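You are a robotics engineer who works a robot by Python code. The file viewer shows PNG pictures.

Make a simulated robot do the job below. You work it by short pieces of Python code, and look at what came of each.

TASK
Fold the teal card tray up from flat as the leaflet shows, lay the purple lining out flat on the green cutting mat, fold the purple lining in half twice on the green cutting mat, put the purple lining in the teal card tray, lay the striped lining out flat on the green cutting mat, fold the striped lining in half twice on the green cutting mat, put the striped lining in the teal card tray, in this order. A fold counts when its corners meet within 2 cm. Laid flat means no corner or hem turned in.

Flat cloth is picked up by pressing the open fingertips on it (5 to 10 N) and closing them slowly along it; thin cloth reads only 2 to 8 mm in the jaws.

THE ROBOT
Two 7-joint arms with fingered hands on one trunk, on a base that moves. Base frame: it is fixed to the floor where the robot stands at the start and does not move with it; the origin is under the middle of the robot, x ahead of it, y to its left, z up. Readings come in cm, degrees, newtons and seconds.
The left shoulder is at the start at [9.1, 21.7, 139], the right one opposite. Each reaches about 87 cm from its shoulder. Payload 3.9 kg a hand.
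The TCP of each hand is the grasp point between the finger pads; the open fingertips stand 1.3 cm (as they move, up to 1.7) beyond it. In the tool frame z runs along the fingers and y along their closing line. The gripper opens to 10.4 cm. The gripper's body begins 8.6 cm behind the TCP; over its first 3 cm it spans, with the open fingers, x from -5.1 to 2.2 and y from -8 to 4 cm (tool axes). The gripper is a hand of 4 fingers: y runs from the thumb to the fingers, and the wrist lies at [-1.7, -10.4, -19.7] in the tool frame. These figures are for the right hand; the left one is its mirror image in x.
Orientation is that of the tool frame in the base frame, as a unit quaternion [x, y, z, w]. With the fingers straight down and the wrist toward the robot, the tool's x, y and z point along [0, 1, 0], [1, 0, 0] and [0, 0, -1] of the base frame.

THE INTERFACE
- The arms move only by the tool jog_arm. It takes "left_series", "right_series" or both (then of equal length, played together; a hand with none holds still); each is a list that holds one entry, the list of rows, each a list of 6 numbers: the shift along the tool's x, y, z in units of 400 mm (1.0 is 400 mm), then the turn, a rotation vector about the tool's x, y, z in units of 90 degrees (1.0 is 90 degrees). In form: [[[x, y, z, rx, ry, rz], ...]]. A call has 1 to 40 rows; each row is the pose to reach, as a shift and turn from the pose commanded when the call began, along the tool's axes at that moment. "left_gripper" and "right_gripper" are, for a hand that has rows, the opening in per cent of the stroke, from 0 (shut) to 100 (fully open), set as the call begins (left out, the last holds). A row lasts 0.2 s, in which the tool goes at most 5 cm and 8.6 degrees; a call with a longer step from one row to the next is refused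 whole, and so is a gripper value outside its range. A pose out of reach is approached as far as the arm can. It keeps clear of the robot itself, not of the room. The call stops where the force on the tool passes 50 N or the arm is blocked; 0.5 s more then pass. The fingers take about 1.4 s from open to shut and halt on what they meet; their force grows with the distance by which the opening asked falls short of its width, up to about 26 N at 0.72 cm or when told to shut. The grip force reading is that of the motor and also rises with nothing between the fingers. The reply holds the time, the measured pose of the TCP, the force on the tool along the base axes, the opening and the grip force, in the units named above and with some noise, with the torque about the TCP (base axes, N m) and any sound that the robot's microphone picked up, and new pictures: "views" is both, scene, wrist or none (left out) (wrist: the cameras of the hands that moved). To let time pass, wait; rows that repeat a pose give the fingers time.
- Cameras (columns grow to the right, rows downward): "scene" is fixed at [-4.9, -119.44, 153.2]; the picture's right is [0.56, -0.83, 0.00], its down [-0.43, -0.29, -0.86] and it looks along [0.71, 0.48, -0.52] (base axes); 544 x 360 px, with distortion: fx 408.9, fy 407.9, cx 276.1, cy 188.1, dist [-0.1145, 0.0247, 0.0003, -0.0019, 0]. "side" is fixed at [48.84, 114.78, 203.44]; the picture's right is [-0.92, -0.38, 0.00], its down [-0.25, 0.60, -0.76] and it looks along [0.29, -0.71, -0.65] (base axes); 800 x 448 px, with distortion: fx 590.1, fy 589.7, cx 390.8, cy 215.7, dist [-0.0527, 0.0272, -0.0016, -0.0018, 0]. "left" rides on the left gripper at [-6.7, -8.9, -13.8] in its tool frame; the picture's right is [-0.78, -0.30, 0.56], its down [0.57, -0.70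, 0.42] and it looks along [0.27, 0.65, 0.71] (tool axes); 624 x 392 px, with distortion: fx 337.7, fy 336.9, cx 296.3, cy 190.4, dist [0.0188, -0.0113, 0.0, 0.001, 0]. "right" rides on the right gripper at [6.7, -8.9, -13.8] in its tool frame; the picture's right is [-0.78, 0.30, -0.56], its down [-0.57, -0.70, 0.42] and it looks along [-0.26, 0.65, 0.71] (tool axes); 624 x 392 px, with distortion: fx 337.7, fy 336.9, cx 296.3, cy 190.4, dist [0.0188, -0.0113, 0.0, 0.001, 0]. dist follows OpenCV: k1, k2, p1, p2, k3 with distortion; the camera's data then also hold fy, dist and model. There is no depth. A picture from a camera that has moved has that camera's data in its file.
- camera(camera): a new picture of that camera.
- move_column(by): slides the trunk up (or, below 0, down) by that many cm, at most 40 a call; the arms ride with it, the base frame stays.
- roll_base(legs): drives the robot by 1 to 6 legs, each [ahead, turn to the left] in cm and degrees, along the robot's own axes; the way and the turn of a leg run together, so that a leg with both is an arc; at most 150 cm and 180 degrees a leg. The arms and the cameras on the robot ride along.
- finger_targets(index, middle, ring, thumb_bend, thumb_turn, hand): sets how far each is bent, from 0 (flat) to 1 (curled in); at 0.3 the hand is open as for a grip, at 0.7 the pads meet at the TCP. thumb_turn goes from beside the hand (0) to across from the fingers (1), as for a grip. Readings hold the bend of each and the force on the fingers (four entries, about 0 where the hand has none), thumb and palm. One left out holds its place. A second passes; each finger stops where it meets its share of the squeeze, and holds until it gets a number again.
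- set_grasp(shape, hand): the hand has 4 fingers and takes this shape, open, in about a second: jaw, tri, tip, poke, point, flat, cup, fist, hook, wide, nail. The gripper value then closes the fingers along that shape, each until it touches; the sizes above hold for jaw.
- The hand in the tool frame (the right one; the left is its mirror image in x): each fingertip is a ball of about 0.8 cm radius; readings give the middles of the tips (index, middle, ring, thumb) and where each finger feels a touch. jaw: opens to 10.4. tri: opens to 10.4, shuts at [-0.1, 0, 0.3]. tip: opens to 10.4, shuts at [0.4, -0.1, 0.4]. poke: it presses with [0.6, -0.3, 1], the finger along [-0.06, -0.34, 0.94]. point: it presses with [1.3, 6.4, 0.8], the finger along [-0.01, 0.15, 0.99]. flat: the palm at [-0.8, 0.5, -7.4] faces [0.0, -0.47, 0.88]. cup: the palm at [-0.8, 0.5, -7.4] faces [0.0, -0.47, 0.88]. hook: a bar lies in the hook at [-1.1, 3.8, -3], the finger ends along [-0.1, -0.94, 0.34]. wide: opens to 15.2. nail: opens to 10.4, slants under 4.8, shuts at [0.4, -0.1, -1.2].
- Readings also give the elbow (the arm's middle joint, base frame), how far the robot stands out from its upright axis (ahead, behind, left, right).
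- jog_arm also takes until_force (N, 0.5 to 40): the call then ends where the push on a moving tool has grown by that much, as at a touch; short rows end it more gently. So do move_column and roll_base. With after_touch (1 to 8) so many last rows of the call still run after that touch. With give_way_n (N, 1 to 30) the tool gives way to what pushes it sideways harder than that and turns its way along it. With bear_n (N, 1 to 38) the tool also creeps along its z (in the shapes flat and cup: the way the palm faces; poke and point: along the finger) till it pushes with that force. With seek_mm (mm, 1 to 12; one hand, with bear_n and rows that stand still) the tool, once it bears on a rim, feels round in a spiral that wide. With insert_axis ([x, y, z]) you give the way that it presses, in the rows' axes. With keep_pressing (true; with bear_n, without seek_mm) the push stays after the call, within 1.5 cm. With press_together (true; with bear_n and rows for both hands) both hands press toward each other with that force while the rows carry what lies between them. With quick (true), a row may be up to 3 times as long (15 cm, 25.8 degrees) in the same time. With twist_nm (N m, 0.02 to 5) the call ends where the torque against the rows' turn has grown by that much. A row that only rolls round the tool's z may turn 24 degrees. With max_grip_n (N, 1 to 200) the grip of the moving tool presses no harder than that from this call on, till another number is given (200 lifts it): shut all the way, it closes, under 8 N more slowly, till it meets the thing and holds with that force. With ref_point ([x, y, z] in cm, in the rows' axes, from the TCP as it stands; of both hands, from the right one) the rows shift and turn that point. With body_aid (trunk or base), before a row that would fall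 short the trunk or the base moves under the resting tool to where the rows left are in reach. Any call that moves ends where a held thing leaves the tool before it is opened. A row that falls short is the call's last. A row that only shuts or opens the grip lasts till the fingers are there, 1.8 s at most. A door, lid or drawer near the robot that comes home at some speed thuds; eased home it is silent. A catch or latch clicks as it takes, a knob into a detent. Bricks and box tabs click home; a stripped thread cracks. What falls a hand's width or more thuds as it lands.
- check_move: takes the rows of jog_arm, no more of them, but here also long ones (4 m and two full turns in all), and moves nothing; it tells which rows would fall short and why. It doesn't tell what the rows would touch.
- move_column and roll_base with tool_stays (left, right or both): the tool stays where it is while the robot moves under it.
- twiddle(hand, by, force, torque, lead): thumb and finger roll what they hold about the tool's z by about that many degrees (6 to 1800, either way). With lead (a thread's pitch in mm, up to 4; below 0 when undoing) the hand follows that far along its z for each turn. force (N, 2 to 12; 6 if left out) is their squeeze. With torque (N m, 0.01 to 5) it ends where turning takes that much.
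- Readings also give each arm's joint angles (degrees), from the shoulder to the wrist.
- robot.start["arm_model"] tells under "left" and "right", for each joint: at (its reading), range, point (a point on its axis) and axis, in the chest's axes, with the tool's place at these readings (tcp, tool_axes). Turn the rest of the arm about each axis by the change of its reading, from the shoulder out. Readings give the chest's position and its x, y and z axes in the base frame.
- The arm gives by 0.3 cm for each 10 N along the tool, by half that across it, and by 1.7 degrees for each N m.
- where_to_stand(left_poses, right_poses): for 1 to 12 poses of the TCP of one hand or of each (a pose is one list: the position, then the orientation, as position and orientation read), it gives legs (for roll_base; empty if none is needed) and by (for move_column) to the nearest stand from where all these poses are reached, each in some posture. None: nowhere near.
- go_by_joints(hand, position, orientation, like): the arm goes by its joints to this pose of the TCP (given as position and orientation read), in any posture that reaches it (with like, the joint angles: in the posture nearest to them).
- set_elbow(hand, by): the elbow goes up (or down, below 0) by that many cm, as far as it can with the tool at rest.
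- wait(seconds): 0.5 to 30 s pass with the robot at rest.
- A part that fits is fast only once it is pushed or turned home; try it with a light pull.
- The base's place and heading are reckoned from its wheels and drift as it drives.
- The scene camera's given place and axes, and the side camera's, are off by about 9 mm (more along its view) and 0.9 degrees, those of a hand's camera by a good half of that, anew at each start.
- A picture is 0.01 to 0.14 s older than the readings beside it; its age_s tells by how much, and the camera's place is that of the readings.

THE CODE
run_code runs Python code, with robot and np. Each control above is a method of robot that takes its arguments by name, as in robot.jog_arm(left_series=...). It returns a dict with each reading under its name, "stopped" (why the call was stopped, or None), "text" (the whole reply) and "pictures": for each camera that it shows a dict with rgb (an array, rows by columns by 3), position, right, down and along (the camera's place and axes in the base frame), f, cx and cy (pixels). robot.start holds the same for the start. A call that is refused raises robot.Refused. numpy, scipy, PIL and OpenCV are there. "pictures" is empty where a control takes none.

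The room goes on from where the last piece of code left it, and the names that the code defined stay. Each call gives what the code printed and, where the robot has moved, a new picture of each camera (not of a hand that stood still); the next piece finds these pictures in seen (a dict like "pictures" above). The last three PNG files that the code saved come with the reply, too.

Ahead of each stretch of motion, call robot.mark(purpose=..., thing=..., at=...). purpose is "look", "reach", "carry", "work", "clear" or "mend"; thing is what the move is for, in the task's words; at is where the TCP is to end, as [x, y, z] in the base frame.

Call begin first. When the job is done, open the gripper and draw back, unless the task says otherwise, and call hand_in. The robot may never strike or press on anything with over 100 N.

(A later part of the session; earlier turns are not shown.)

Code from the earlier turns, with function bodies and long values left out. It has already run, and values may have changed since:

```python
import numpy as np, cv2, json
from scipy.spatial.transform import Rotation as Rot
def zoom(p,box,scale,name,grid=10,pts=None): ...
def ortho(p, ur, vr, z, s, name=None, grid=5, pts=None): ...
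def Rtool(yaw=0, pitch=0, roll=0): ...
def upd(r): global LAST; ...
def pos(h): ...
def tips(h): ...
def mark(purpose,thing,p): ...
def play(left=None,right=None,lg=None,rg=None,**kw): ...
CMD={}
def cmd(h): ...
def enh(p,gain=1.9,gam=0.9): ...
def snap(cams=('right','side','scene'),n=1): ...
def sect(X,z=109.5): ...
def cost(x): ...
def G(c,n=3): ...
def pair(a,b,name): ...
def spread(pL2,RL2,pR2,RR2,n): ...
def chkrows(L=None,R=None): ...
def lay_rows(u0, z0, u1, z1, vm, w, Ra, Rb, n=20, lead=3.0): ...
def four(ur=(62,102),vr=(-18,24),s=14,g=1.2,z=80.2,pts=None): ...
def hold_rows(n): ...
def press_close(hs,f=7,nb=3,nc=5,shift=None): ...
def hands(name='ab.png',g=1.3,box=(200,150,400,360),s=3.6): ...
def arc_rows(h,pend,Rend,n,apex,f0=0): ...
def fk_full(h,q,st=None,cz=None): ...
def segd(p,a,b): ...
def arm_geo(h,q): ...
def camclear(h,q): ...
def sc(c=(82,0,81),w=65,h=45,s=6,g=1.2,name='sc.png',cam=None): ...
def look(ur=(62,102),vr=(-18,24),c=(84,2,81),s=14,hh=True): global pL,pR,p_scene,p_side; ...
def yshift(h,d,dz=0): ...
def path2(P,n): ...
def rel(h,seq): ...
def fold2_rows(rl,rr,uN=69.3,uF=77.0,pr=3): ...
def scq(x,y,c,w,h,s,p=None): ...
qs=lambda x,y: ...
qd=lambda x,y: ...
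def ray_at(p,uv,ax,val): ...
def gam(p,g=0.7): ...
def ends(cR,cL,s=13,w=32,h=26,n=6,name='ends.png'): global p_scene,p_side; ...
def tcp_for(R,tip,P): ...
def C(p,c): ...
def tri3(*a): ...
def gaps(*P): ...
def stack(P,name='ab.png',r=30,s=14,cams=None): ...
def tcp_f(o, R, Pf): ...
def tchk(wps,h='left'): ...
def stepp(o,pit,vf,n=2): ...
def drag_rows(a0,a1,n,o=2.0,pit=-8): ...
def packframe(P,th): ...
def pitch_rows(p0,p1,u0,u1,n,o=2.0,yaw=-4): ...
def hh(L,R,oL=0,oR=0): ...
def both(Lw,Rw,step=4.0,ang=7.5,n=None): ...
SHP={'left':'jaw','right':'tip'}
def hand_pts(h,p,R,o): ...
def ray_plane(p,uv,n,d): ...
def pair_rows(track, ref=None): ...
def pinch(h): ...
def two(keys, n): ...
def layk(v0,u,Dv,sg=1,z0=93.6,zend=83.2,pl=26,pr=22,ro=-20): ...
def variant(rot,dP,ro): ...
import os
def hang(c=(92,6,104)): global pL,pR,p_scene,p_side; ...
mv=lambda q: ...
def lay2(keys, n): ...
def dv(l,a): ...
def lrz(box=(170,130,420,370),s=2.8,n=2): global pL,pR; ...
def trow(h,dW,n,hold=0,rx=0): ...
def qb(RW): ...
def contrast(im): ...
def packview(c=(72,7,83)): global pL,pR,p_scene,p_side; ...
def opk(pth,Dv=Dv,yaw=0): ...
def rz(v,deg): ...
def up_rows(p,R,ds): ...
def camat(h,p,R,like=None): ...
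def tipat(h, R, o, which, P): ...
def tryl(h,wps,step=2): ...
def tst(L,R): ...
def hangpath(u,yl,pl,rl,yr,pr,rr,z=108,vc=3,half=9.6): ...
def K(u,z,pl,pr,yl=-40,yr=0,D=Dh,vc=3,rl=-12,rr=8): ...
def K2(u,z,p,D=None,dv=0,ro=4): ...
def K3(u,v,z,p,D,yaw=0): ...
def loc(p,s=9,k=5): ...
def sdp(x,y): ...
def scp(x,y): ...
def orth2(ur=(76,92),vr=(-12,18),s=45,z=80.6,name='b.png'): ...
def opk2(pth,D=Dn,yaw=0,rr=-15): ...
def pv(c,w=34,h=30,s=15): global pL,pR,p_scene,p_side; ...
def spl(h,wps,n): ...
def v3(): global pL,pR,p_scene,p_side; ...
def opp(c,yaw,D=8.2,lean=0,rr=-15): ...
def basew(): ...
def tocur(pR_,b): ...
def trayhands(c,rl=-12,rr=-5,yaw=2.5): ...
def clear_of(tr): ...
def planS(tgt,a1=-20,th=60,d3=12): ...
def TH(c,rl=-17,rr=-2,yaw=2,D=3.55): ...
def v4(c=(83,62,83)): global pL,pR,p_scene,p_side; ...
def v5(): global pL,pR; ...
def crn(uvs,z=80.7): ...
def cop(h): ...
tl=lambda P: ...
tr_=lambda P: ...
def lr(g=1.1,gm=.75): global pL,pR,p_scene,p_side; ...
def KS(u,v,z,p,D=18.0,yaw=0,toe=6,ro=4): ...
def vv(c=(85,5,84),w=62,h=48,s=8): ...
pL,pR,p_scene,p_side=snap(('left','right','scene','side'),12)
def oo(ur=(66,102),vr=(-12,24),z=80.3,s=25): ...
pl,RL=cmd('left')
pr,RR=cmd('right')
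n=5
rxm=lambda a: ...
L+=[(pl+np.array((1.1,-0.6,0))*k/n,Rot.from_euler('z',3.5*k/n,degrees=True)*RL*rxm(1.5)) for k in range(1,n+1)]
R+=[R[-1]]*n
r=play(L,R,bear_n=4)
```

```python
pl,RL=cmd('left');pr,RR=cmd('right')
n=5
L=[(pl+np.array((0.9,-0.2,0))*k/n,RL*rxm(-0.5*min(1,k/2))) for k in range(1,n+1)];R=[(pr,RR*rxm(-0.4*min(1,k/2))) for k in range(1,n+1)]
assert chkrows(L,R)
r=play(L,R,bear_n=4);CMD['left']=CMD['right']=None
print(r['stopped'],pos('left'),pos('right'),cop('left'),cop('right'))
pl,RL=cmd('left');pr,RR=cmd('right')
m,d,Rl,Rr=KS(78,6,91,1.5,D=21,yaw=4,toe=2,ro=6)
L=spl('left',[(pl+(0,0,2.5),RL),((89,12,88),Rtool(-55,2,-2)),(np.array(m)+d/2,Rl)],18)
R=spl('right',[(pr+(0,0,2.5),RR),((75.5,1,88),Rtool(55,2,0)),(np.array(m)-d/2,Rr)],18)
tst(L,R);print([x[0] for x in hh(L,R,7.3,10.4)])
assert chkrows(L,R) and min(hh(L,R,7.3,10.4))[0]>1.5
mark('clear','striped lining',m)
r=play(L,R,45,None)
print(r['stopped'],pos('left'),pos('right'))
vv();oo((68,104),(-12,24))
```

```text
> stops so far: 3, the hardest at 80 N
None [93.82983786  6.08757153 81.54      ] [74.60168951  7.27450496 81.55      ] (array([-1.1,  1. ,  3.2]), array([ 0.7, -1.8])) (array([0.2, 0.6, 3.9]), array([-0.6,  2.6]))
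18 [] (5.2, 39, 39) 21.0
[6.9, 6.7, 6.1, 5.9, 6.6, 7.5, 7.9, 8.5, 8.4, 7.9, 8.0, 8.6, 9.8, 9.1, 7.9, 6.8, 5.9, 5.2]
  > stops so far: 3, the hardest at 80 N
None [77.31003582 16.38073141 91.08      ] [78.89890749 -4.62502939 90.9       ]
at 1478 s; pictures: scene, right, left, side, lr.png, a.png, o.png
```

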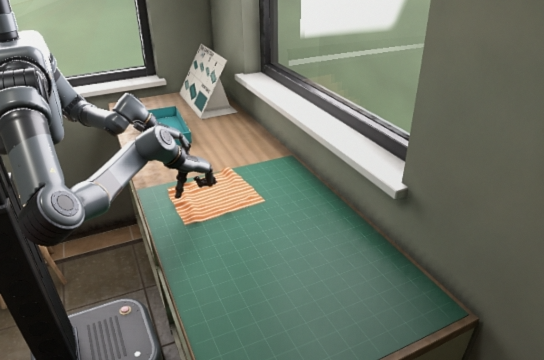

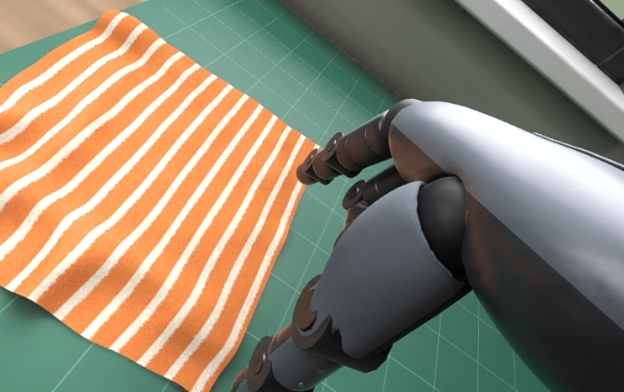

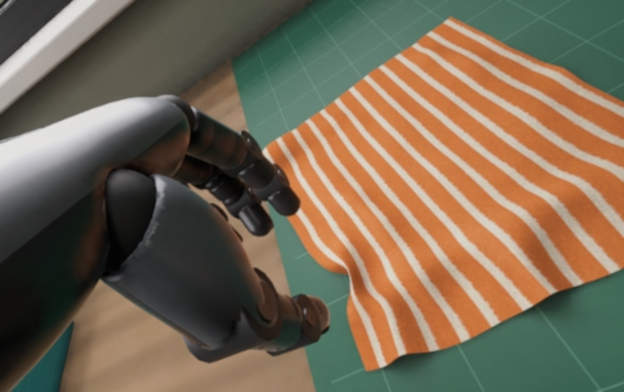

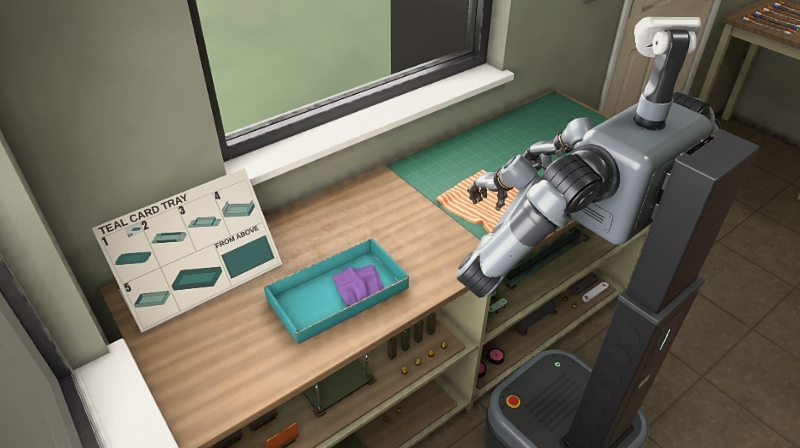

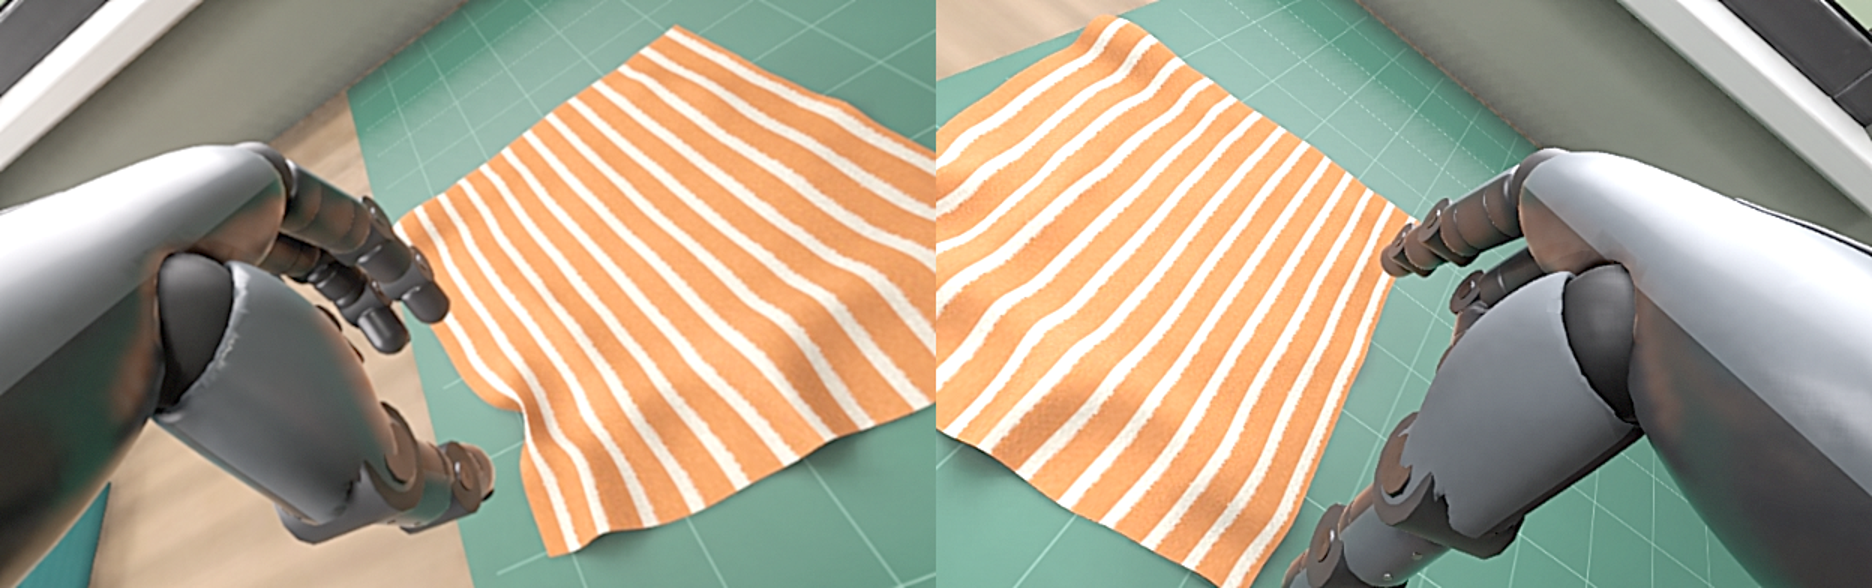

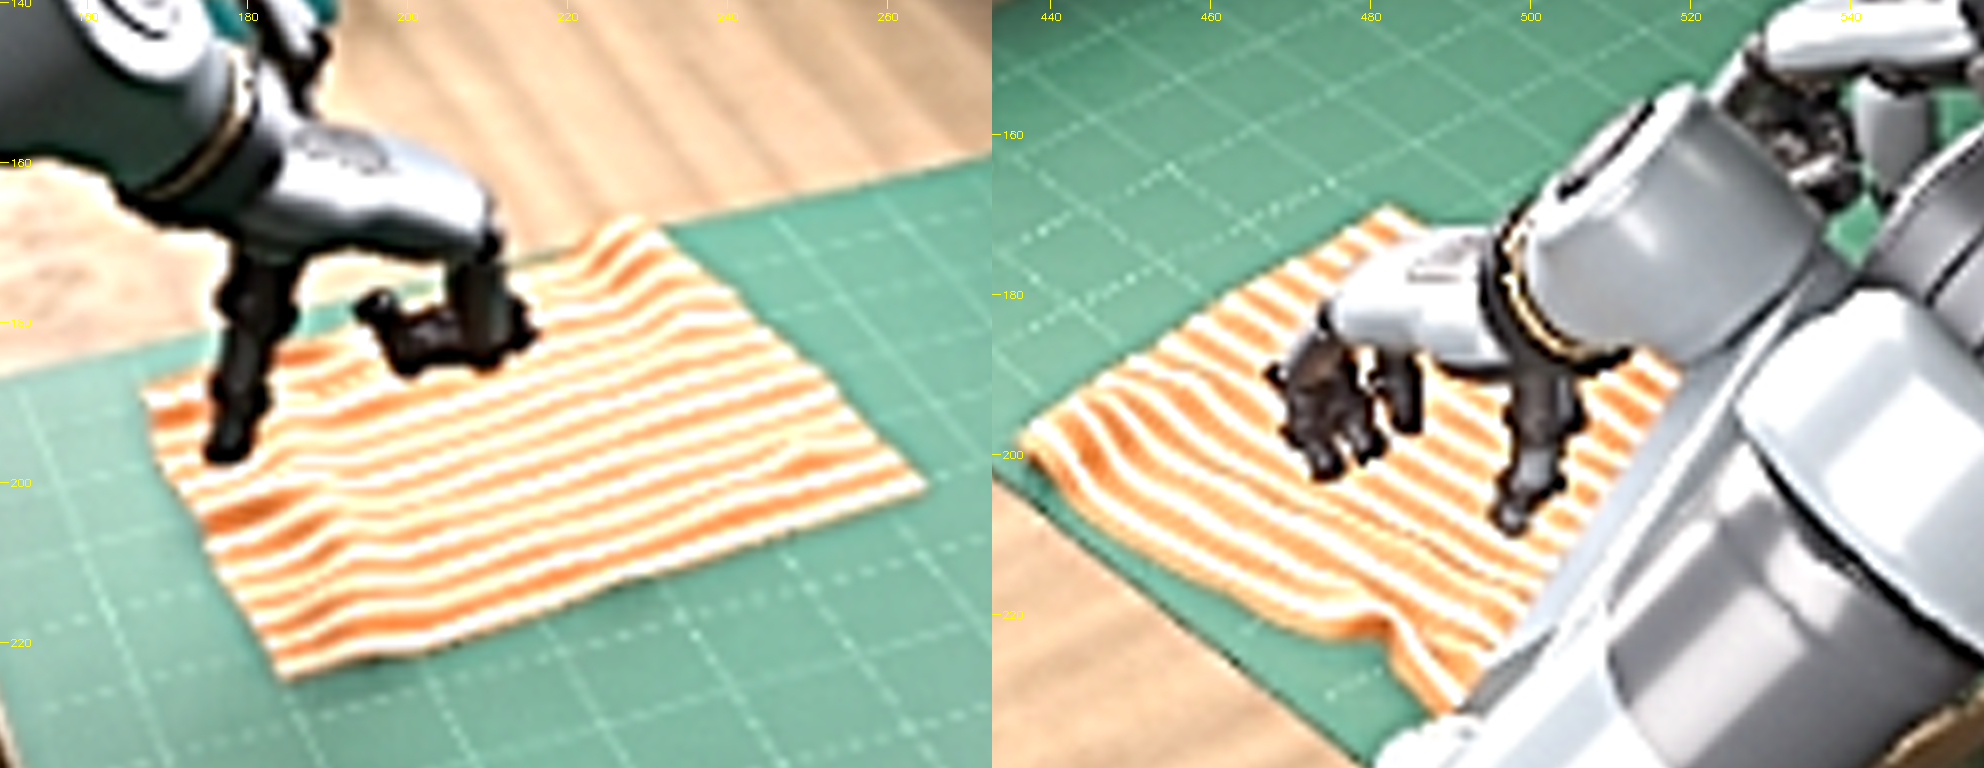

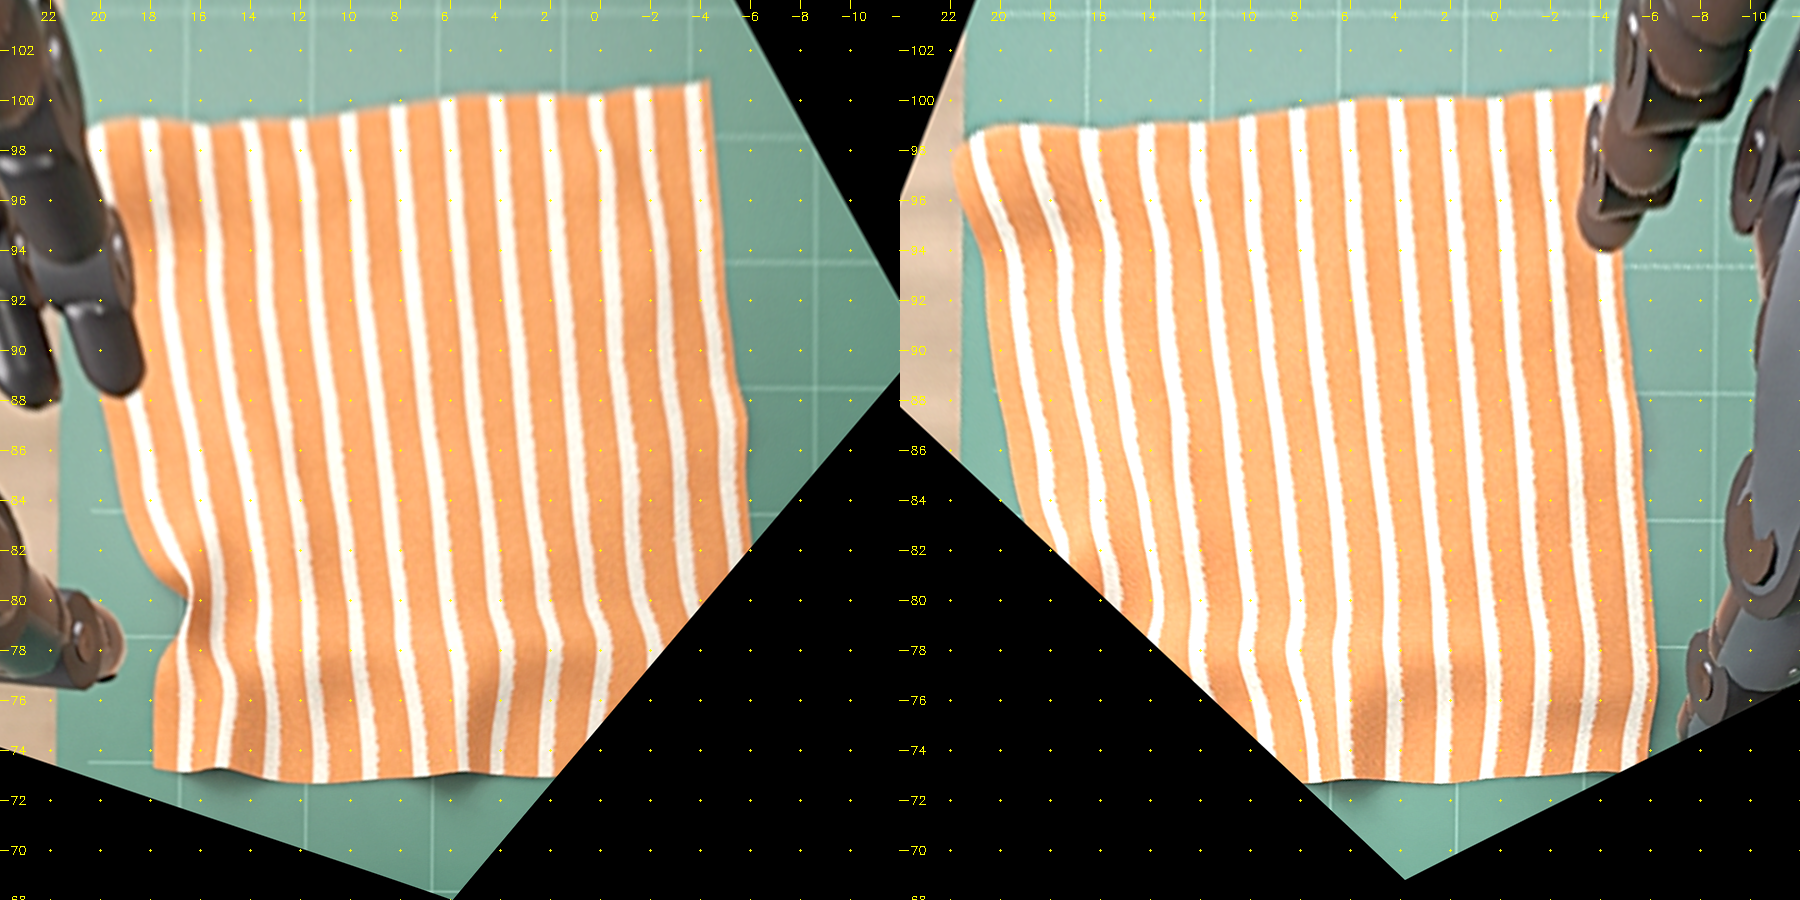

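```python
pL,pR,p_scene,p_side=snap(('left','right','scene','side'),14)
zoom(gam(enh(pR,1.3),.8),(60,0,170,80),8,'a_.png',10);zoom(gam(enh(pL,1.3),.8),(240,110,340,200),8,'b_.png',10);pair('a_.png','b_.png','hb.png')
zoom(enh(p_side,1.2),(428,178,498,240),14,'a_.png',10);zoom(enh(p_scene,1.0),(205,155,255,200),18,'b_.png',10);pair('a_.png','b_.png','hd.png')
zoom(gam(enh(pL,1.3),.8),(280,220,450,385),5.5,'hc.png',10);os.remove('a_.png');os.remove('b_.png')
```

```text
at 1478 s; pictures: hb.png, hd.png, hc.png
```

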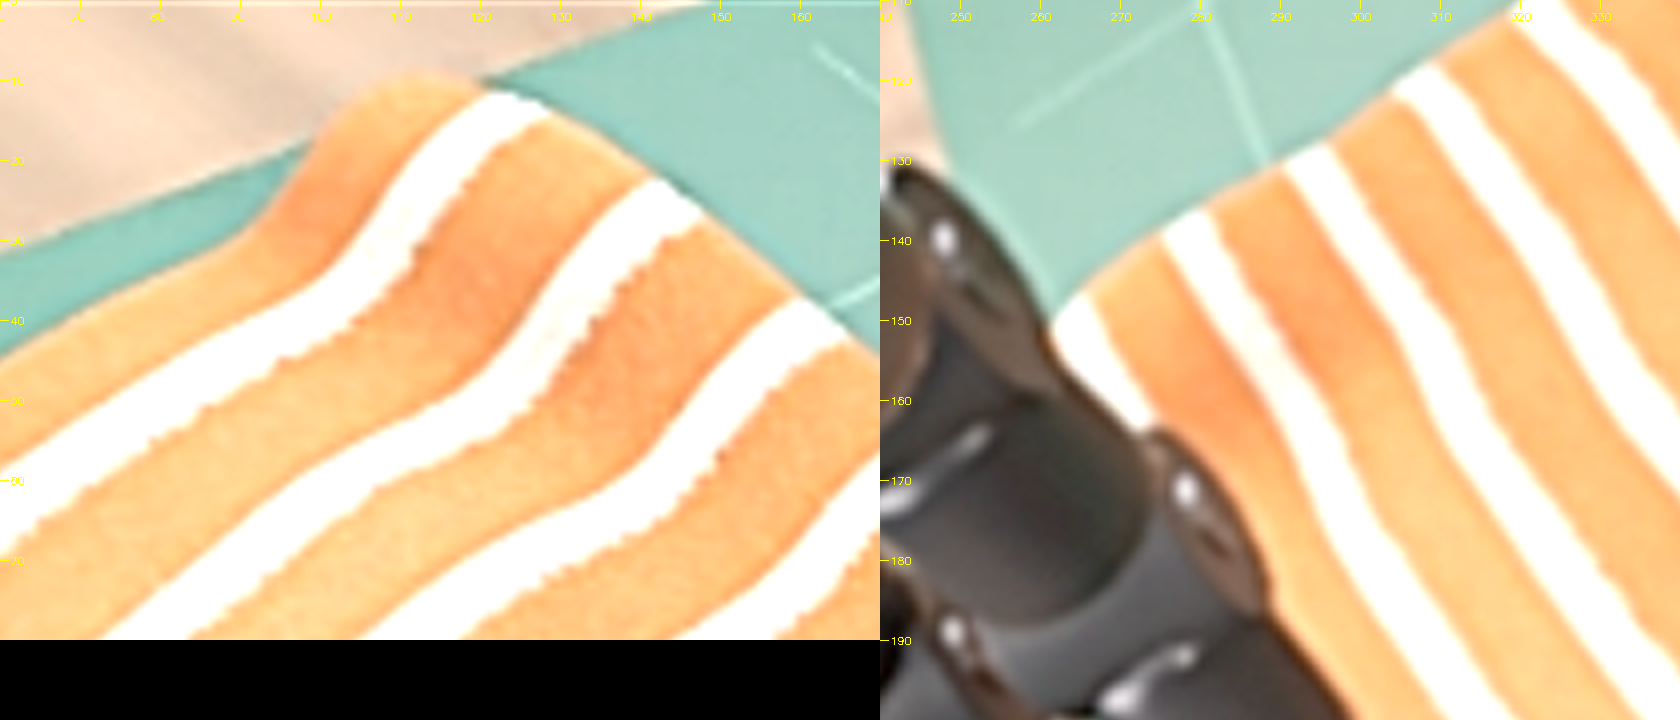

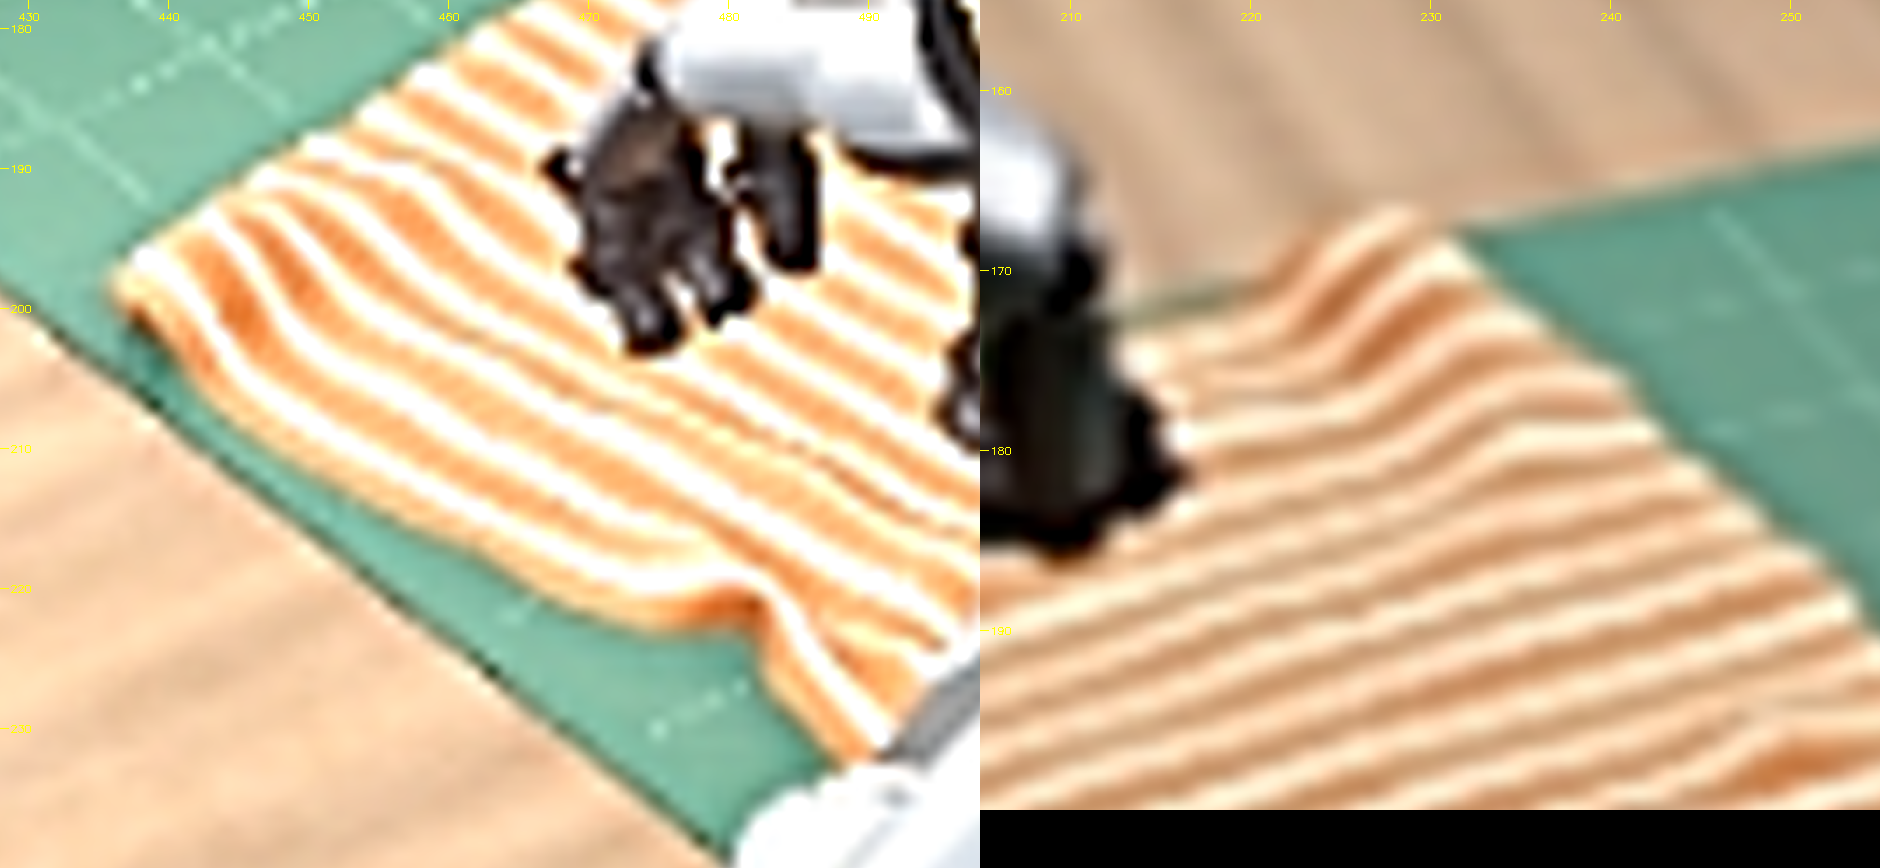

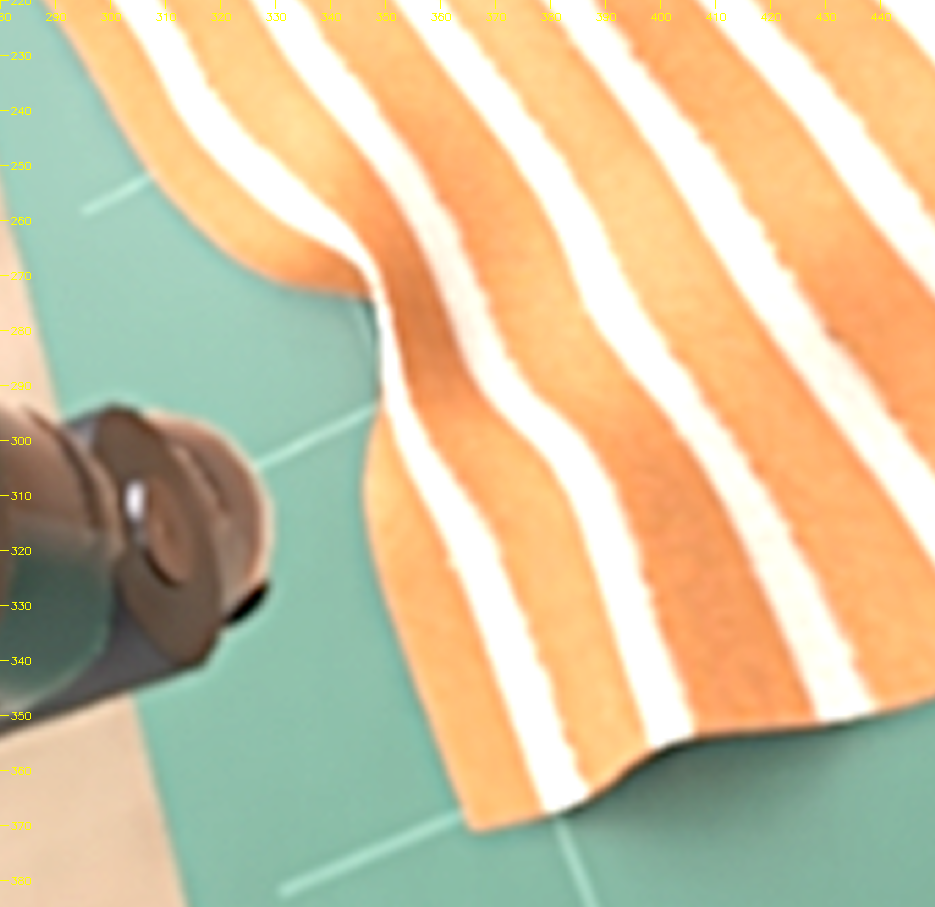

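```python
mark('reach','striped lining',(77.5,5.7,82.5))
upd(robot.set_grasp(shape='jaw',hand='right'));SHP['right']='jaw'
Rl=Rtool(2,17,-4);Rr=Rtool(4,17,4)
pl=tipat('left',Rl,45,'thumb',(74.7,16.8,81.35));pr=tipat('right',Rr,45,'thumb',(74.5,-4.8,81.35));print(pl,pr)
L=spl('left',[(pl+(0,0,3),Rl),(pl,Rl)],9);R=spl('right',[(pr+(0,0,3),Rr),(pr,Rr)],9)
tst(L,R);assert chkrows(L,R)
r=play(L,R,45,45)
print(r['stopped'],tips('left'),tips('right'),cop('left'),cop('right'))
lr()
```

```text
[77.62748864 16.9196799  82.50654096] [77.4239615  -4.6130184  82.50654096]
9 [] (4.4, 39, 39) 21.5
  > stops so far: 3, the hardest at 80 N
None [[80.70079294 16.07180709 83.19849382]
 [80.63650684 18.04954165 83.10450829]
 [80.49492364 20.23091696 83.20328067]
 [74.6835811  16.80121207 81.43644104]] [[80.44265481 -3.43467029 83.17750333]
 [80.63471505 -5.51532407 83.09944773]
 [80.73626225 -7.58937089 83.24647819]
 [74.60684226 -4.79947844 81.32710051]] (array([-1.5,  0.3,  1.7]), array([-5.5,  0.2])) (array([-0.3,  0.7,  2.7]), array([-2.9, -0.8]))
at 1482 s; pictures: scene, right, left, side, lr.png
```

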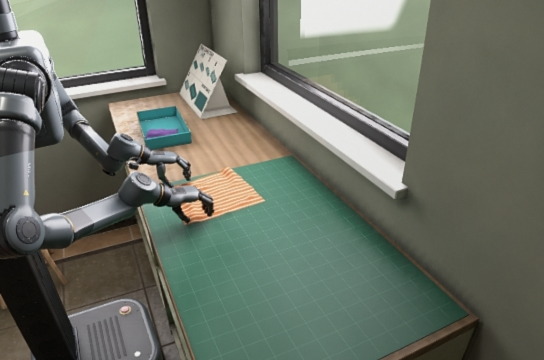

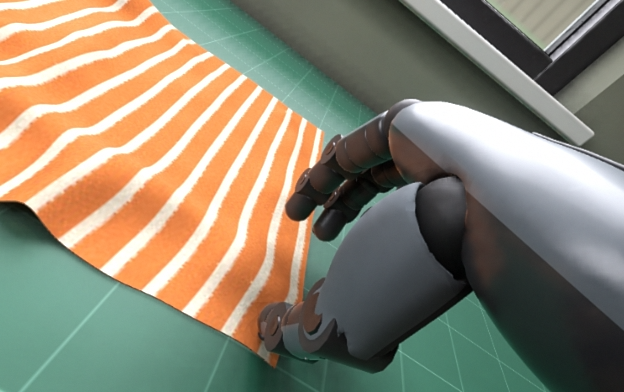

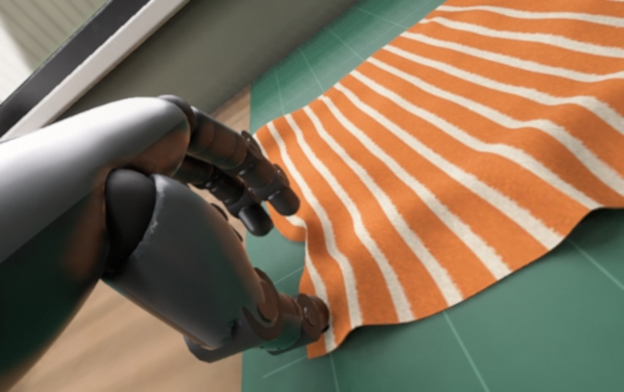

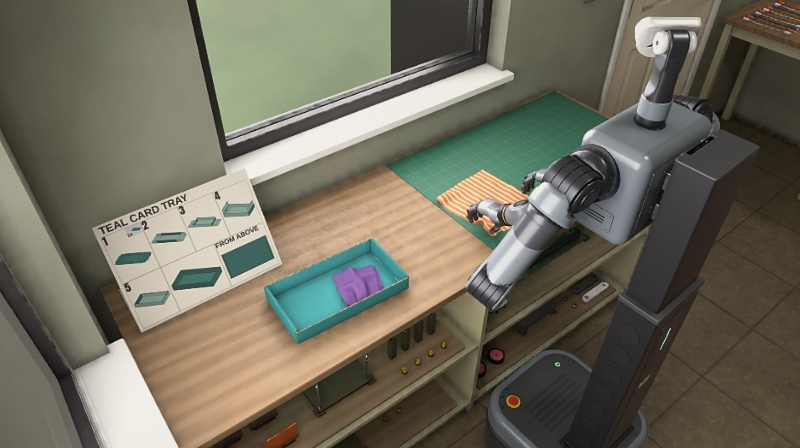

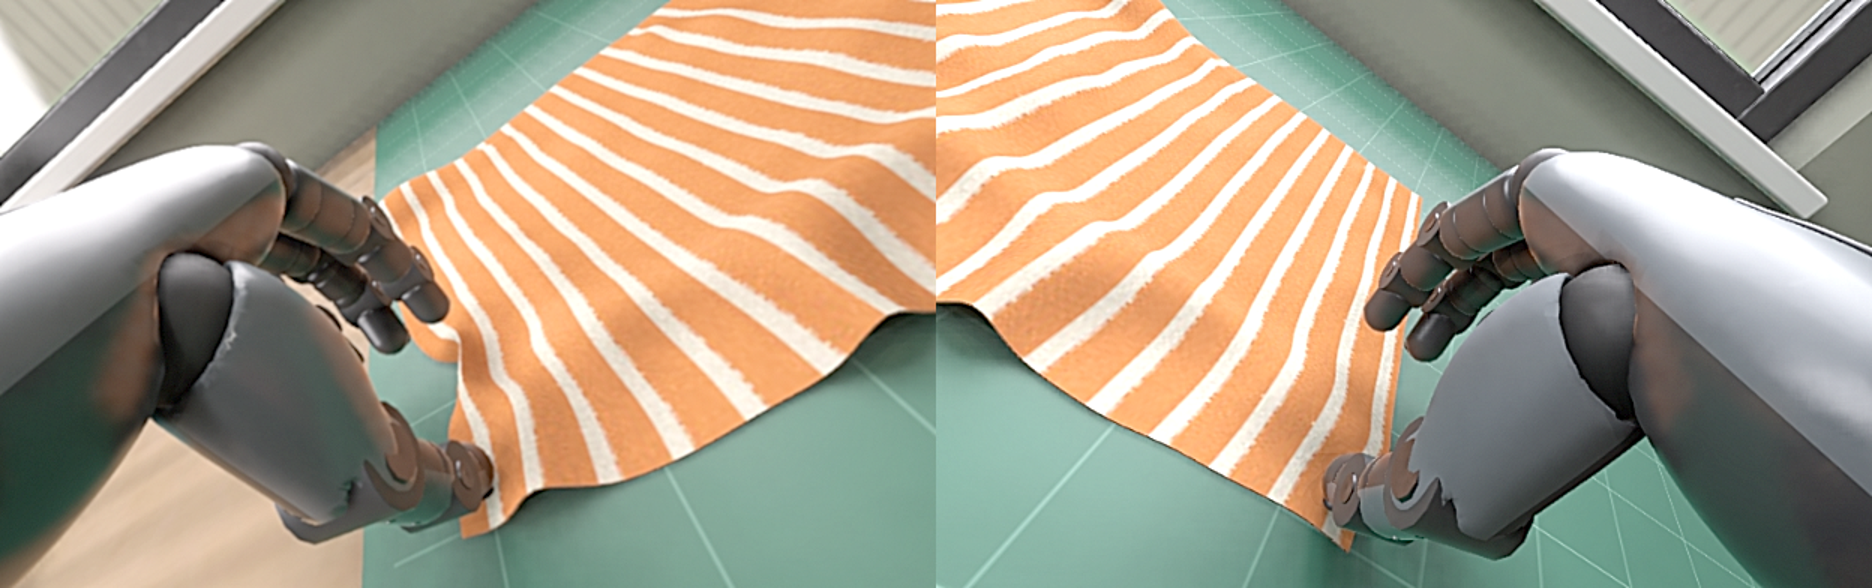

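```python
mark('work','striped lining',(75,5.5,82.5))
pl,RL=cmd('left');pr,RR=cmd('right')
n=9
L=[(pl+np.array((-3.7*k/n,0.45*min(1,k/5),0)),RL) for k in range(1,n+1)];R=[(pr+np.array((-2.0*k/n,-1.1*min(1,k/5),0)),RR) for k in range(1,n+1)]
assert chkrows(L,R)
r=play(L,R,bear_n=3);CMD['left']=CMD['right']=None
print(r['stopped'],tips('left')[3],tips('right')[3],cop('left'),cop('right'))
vv();oo((68,104),(-12,24))
```

```text
> stops so far: 3, the hardest at 80 N
None [71.30449051 17.18631829 81.35455844] [72.68226954 -6.06962401 81.42676917] (array([2.5, 0.2, 7.9]), array([-2.1,  0.4])) (array([ 1.1, -0.1,  5.1]), array([-2.2, -0.1]))
at 1484 s; pictures: scene, right, left, side, lr.png, a.png, o.png
```

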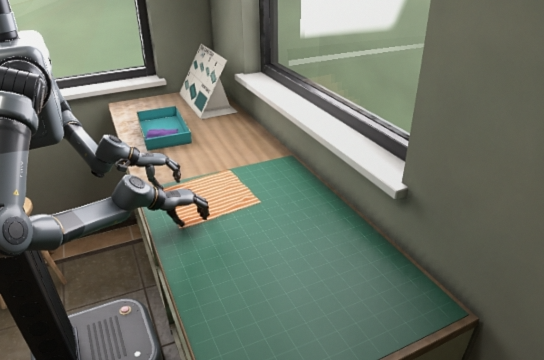

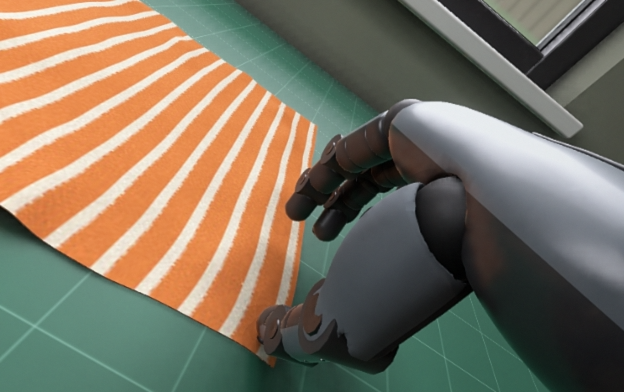

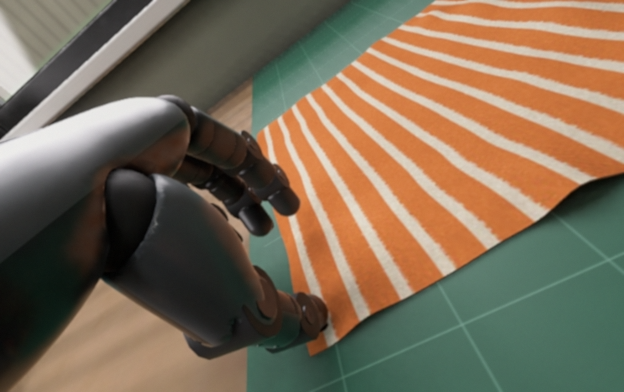

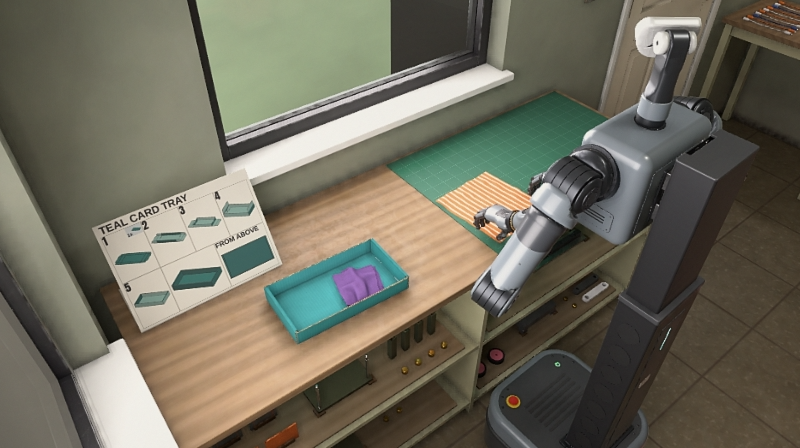

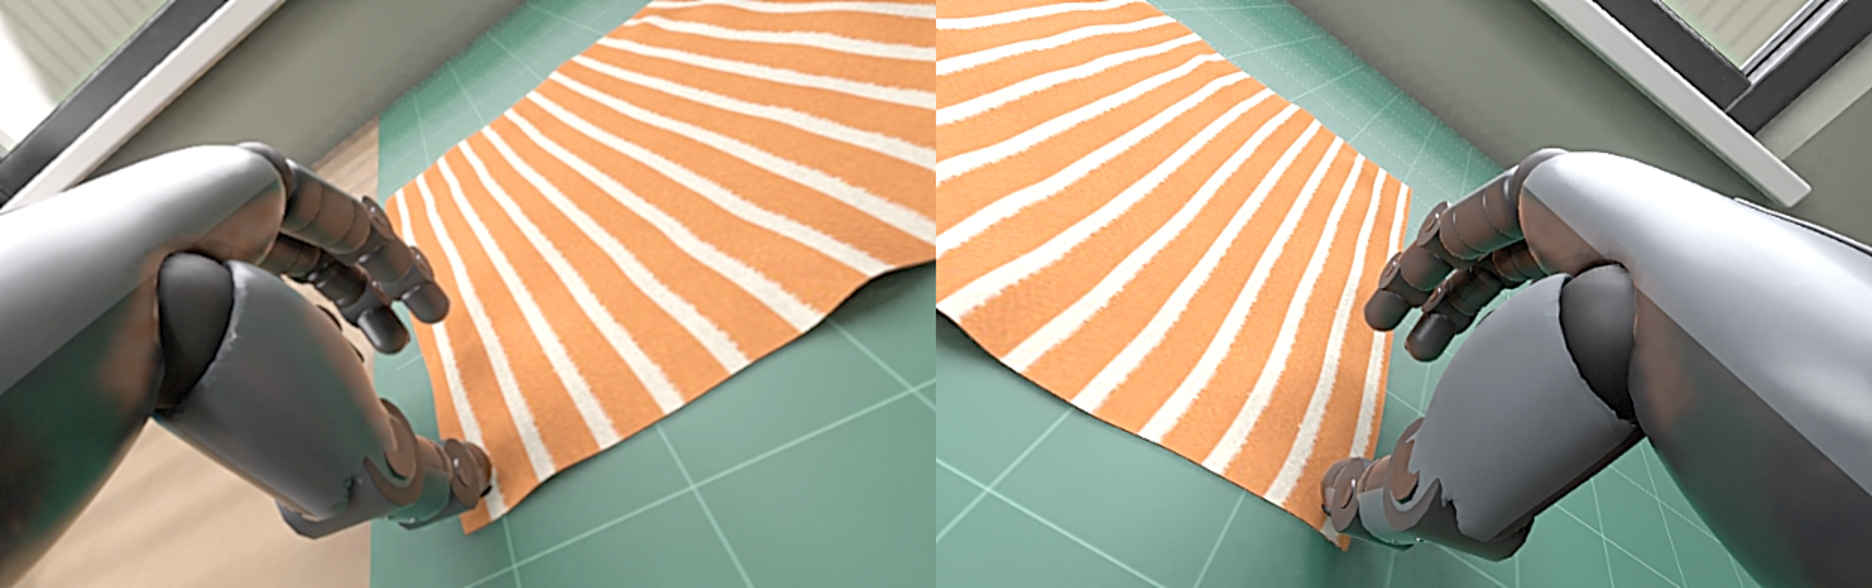

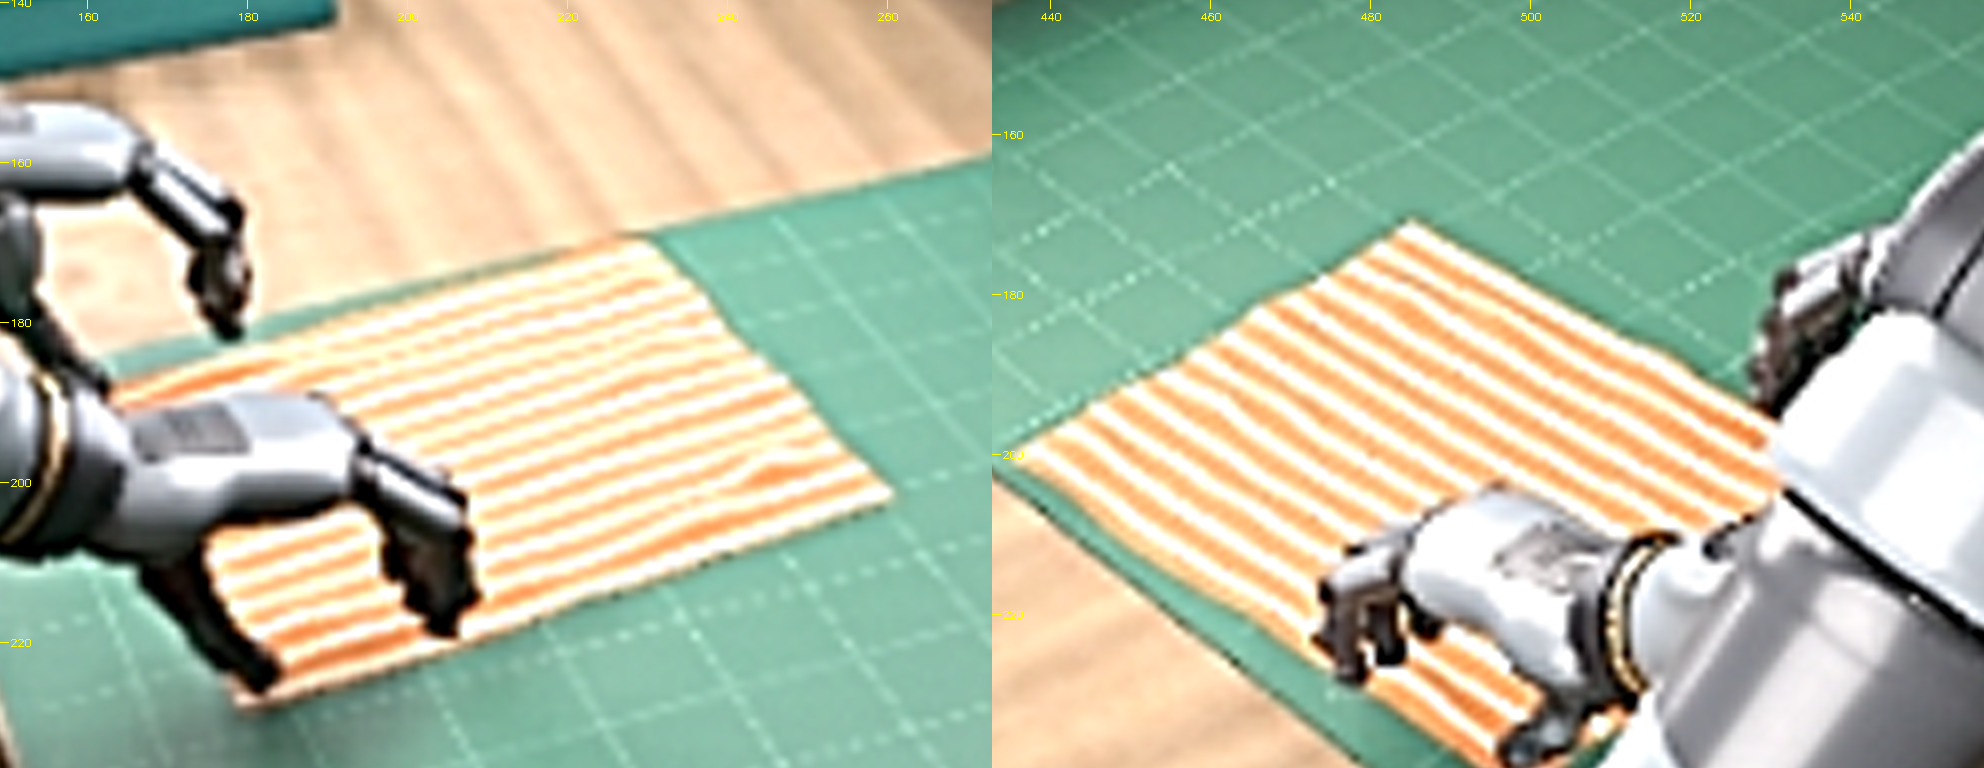

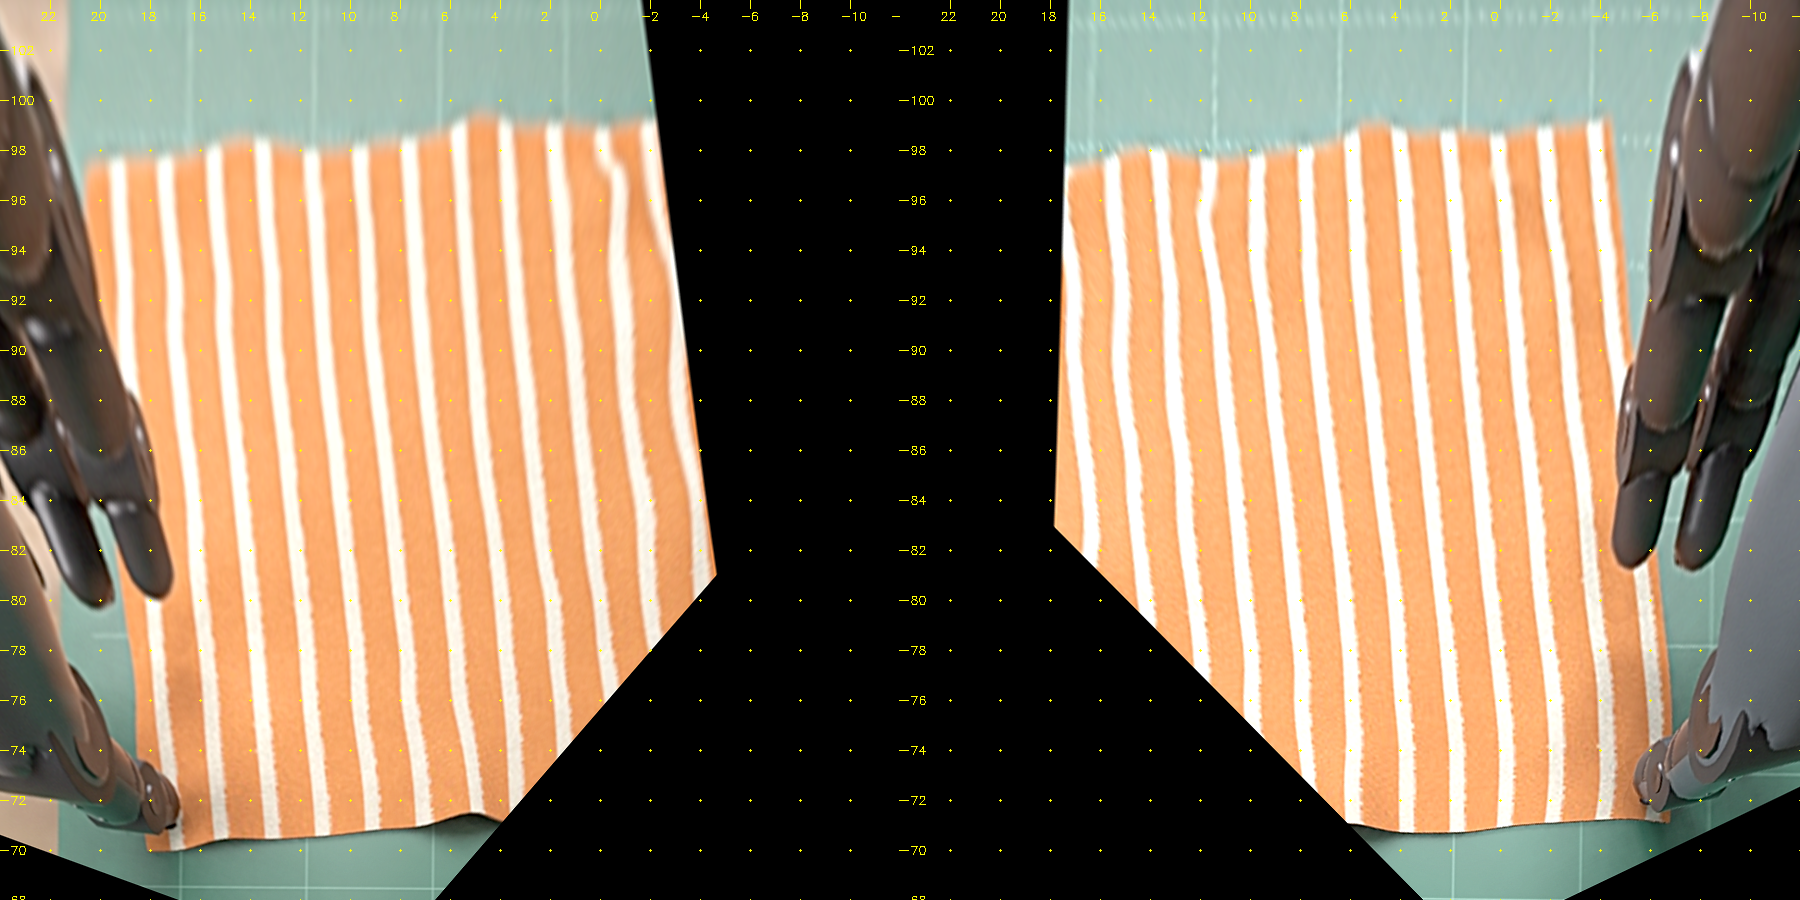

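```python
pl,RL=cmd('left');pr,RR=cmd('right')
m,d,Rl,Rr=KS(75.5,6,91.5,1.5,D=20,yaw=4.5,toe=2,ro=6)
L=spl('left',[(pl+(0,0,2),RL),(np.array(m)+d/2,Rl)],9)
R=spl('right',[(pr+(0,0,2),RR),(np.array(m)-d/2,Rr)],9)
tst(L,R);assert chkrows(L,R)
mark('clear','striped lining',m)
r=play(L,R,42,42)
print(r['stopped'],pos('left'),pos('right'))
upd(robot.wait(seconds=1.0))
pL,pR,p_scene,p_side=snap(('left','right','scene','side'),10)
oo((68,102),(-10,24),80.25,28)
```

```text
9 [] (4.2, 39, 39) 23.1
  > stops so far: 3, the hardest at 80 N
None [74.58458624 16.03762127 91.18      ] [76.02578025 -3.9556716  91.17      ]
at 1487 s; pictures: scene, right, left, side, o.png
```

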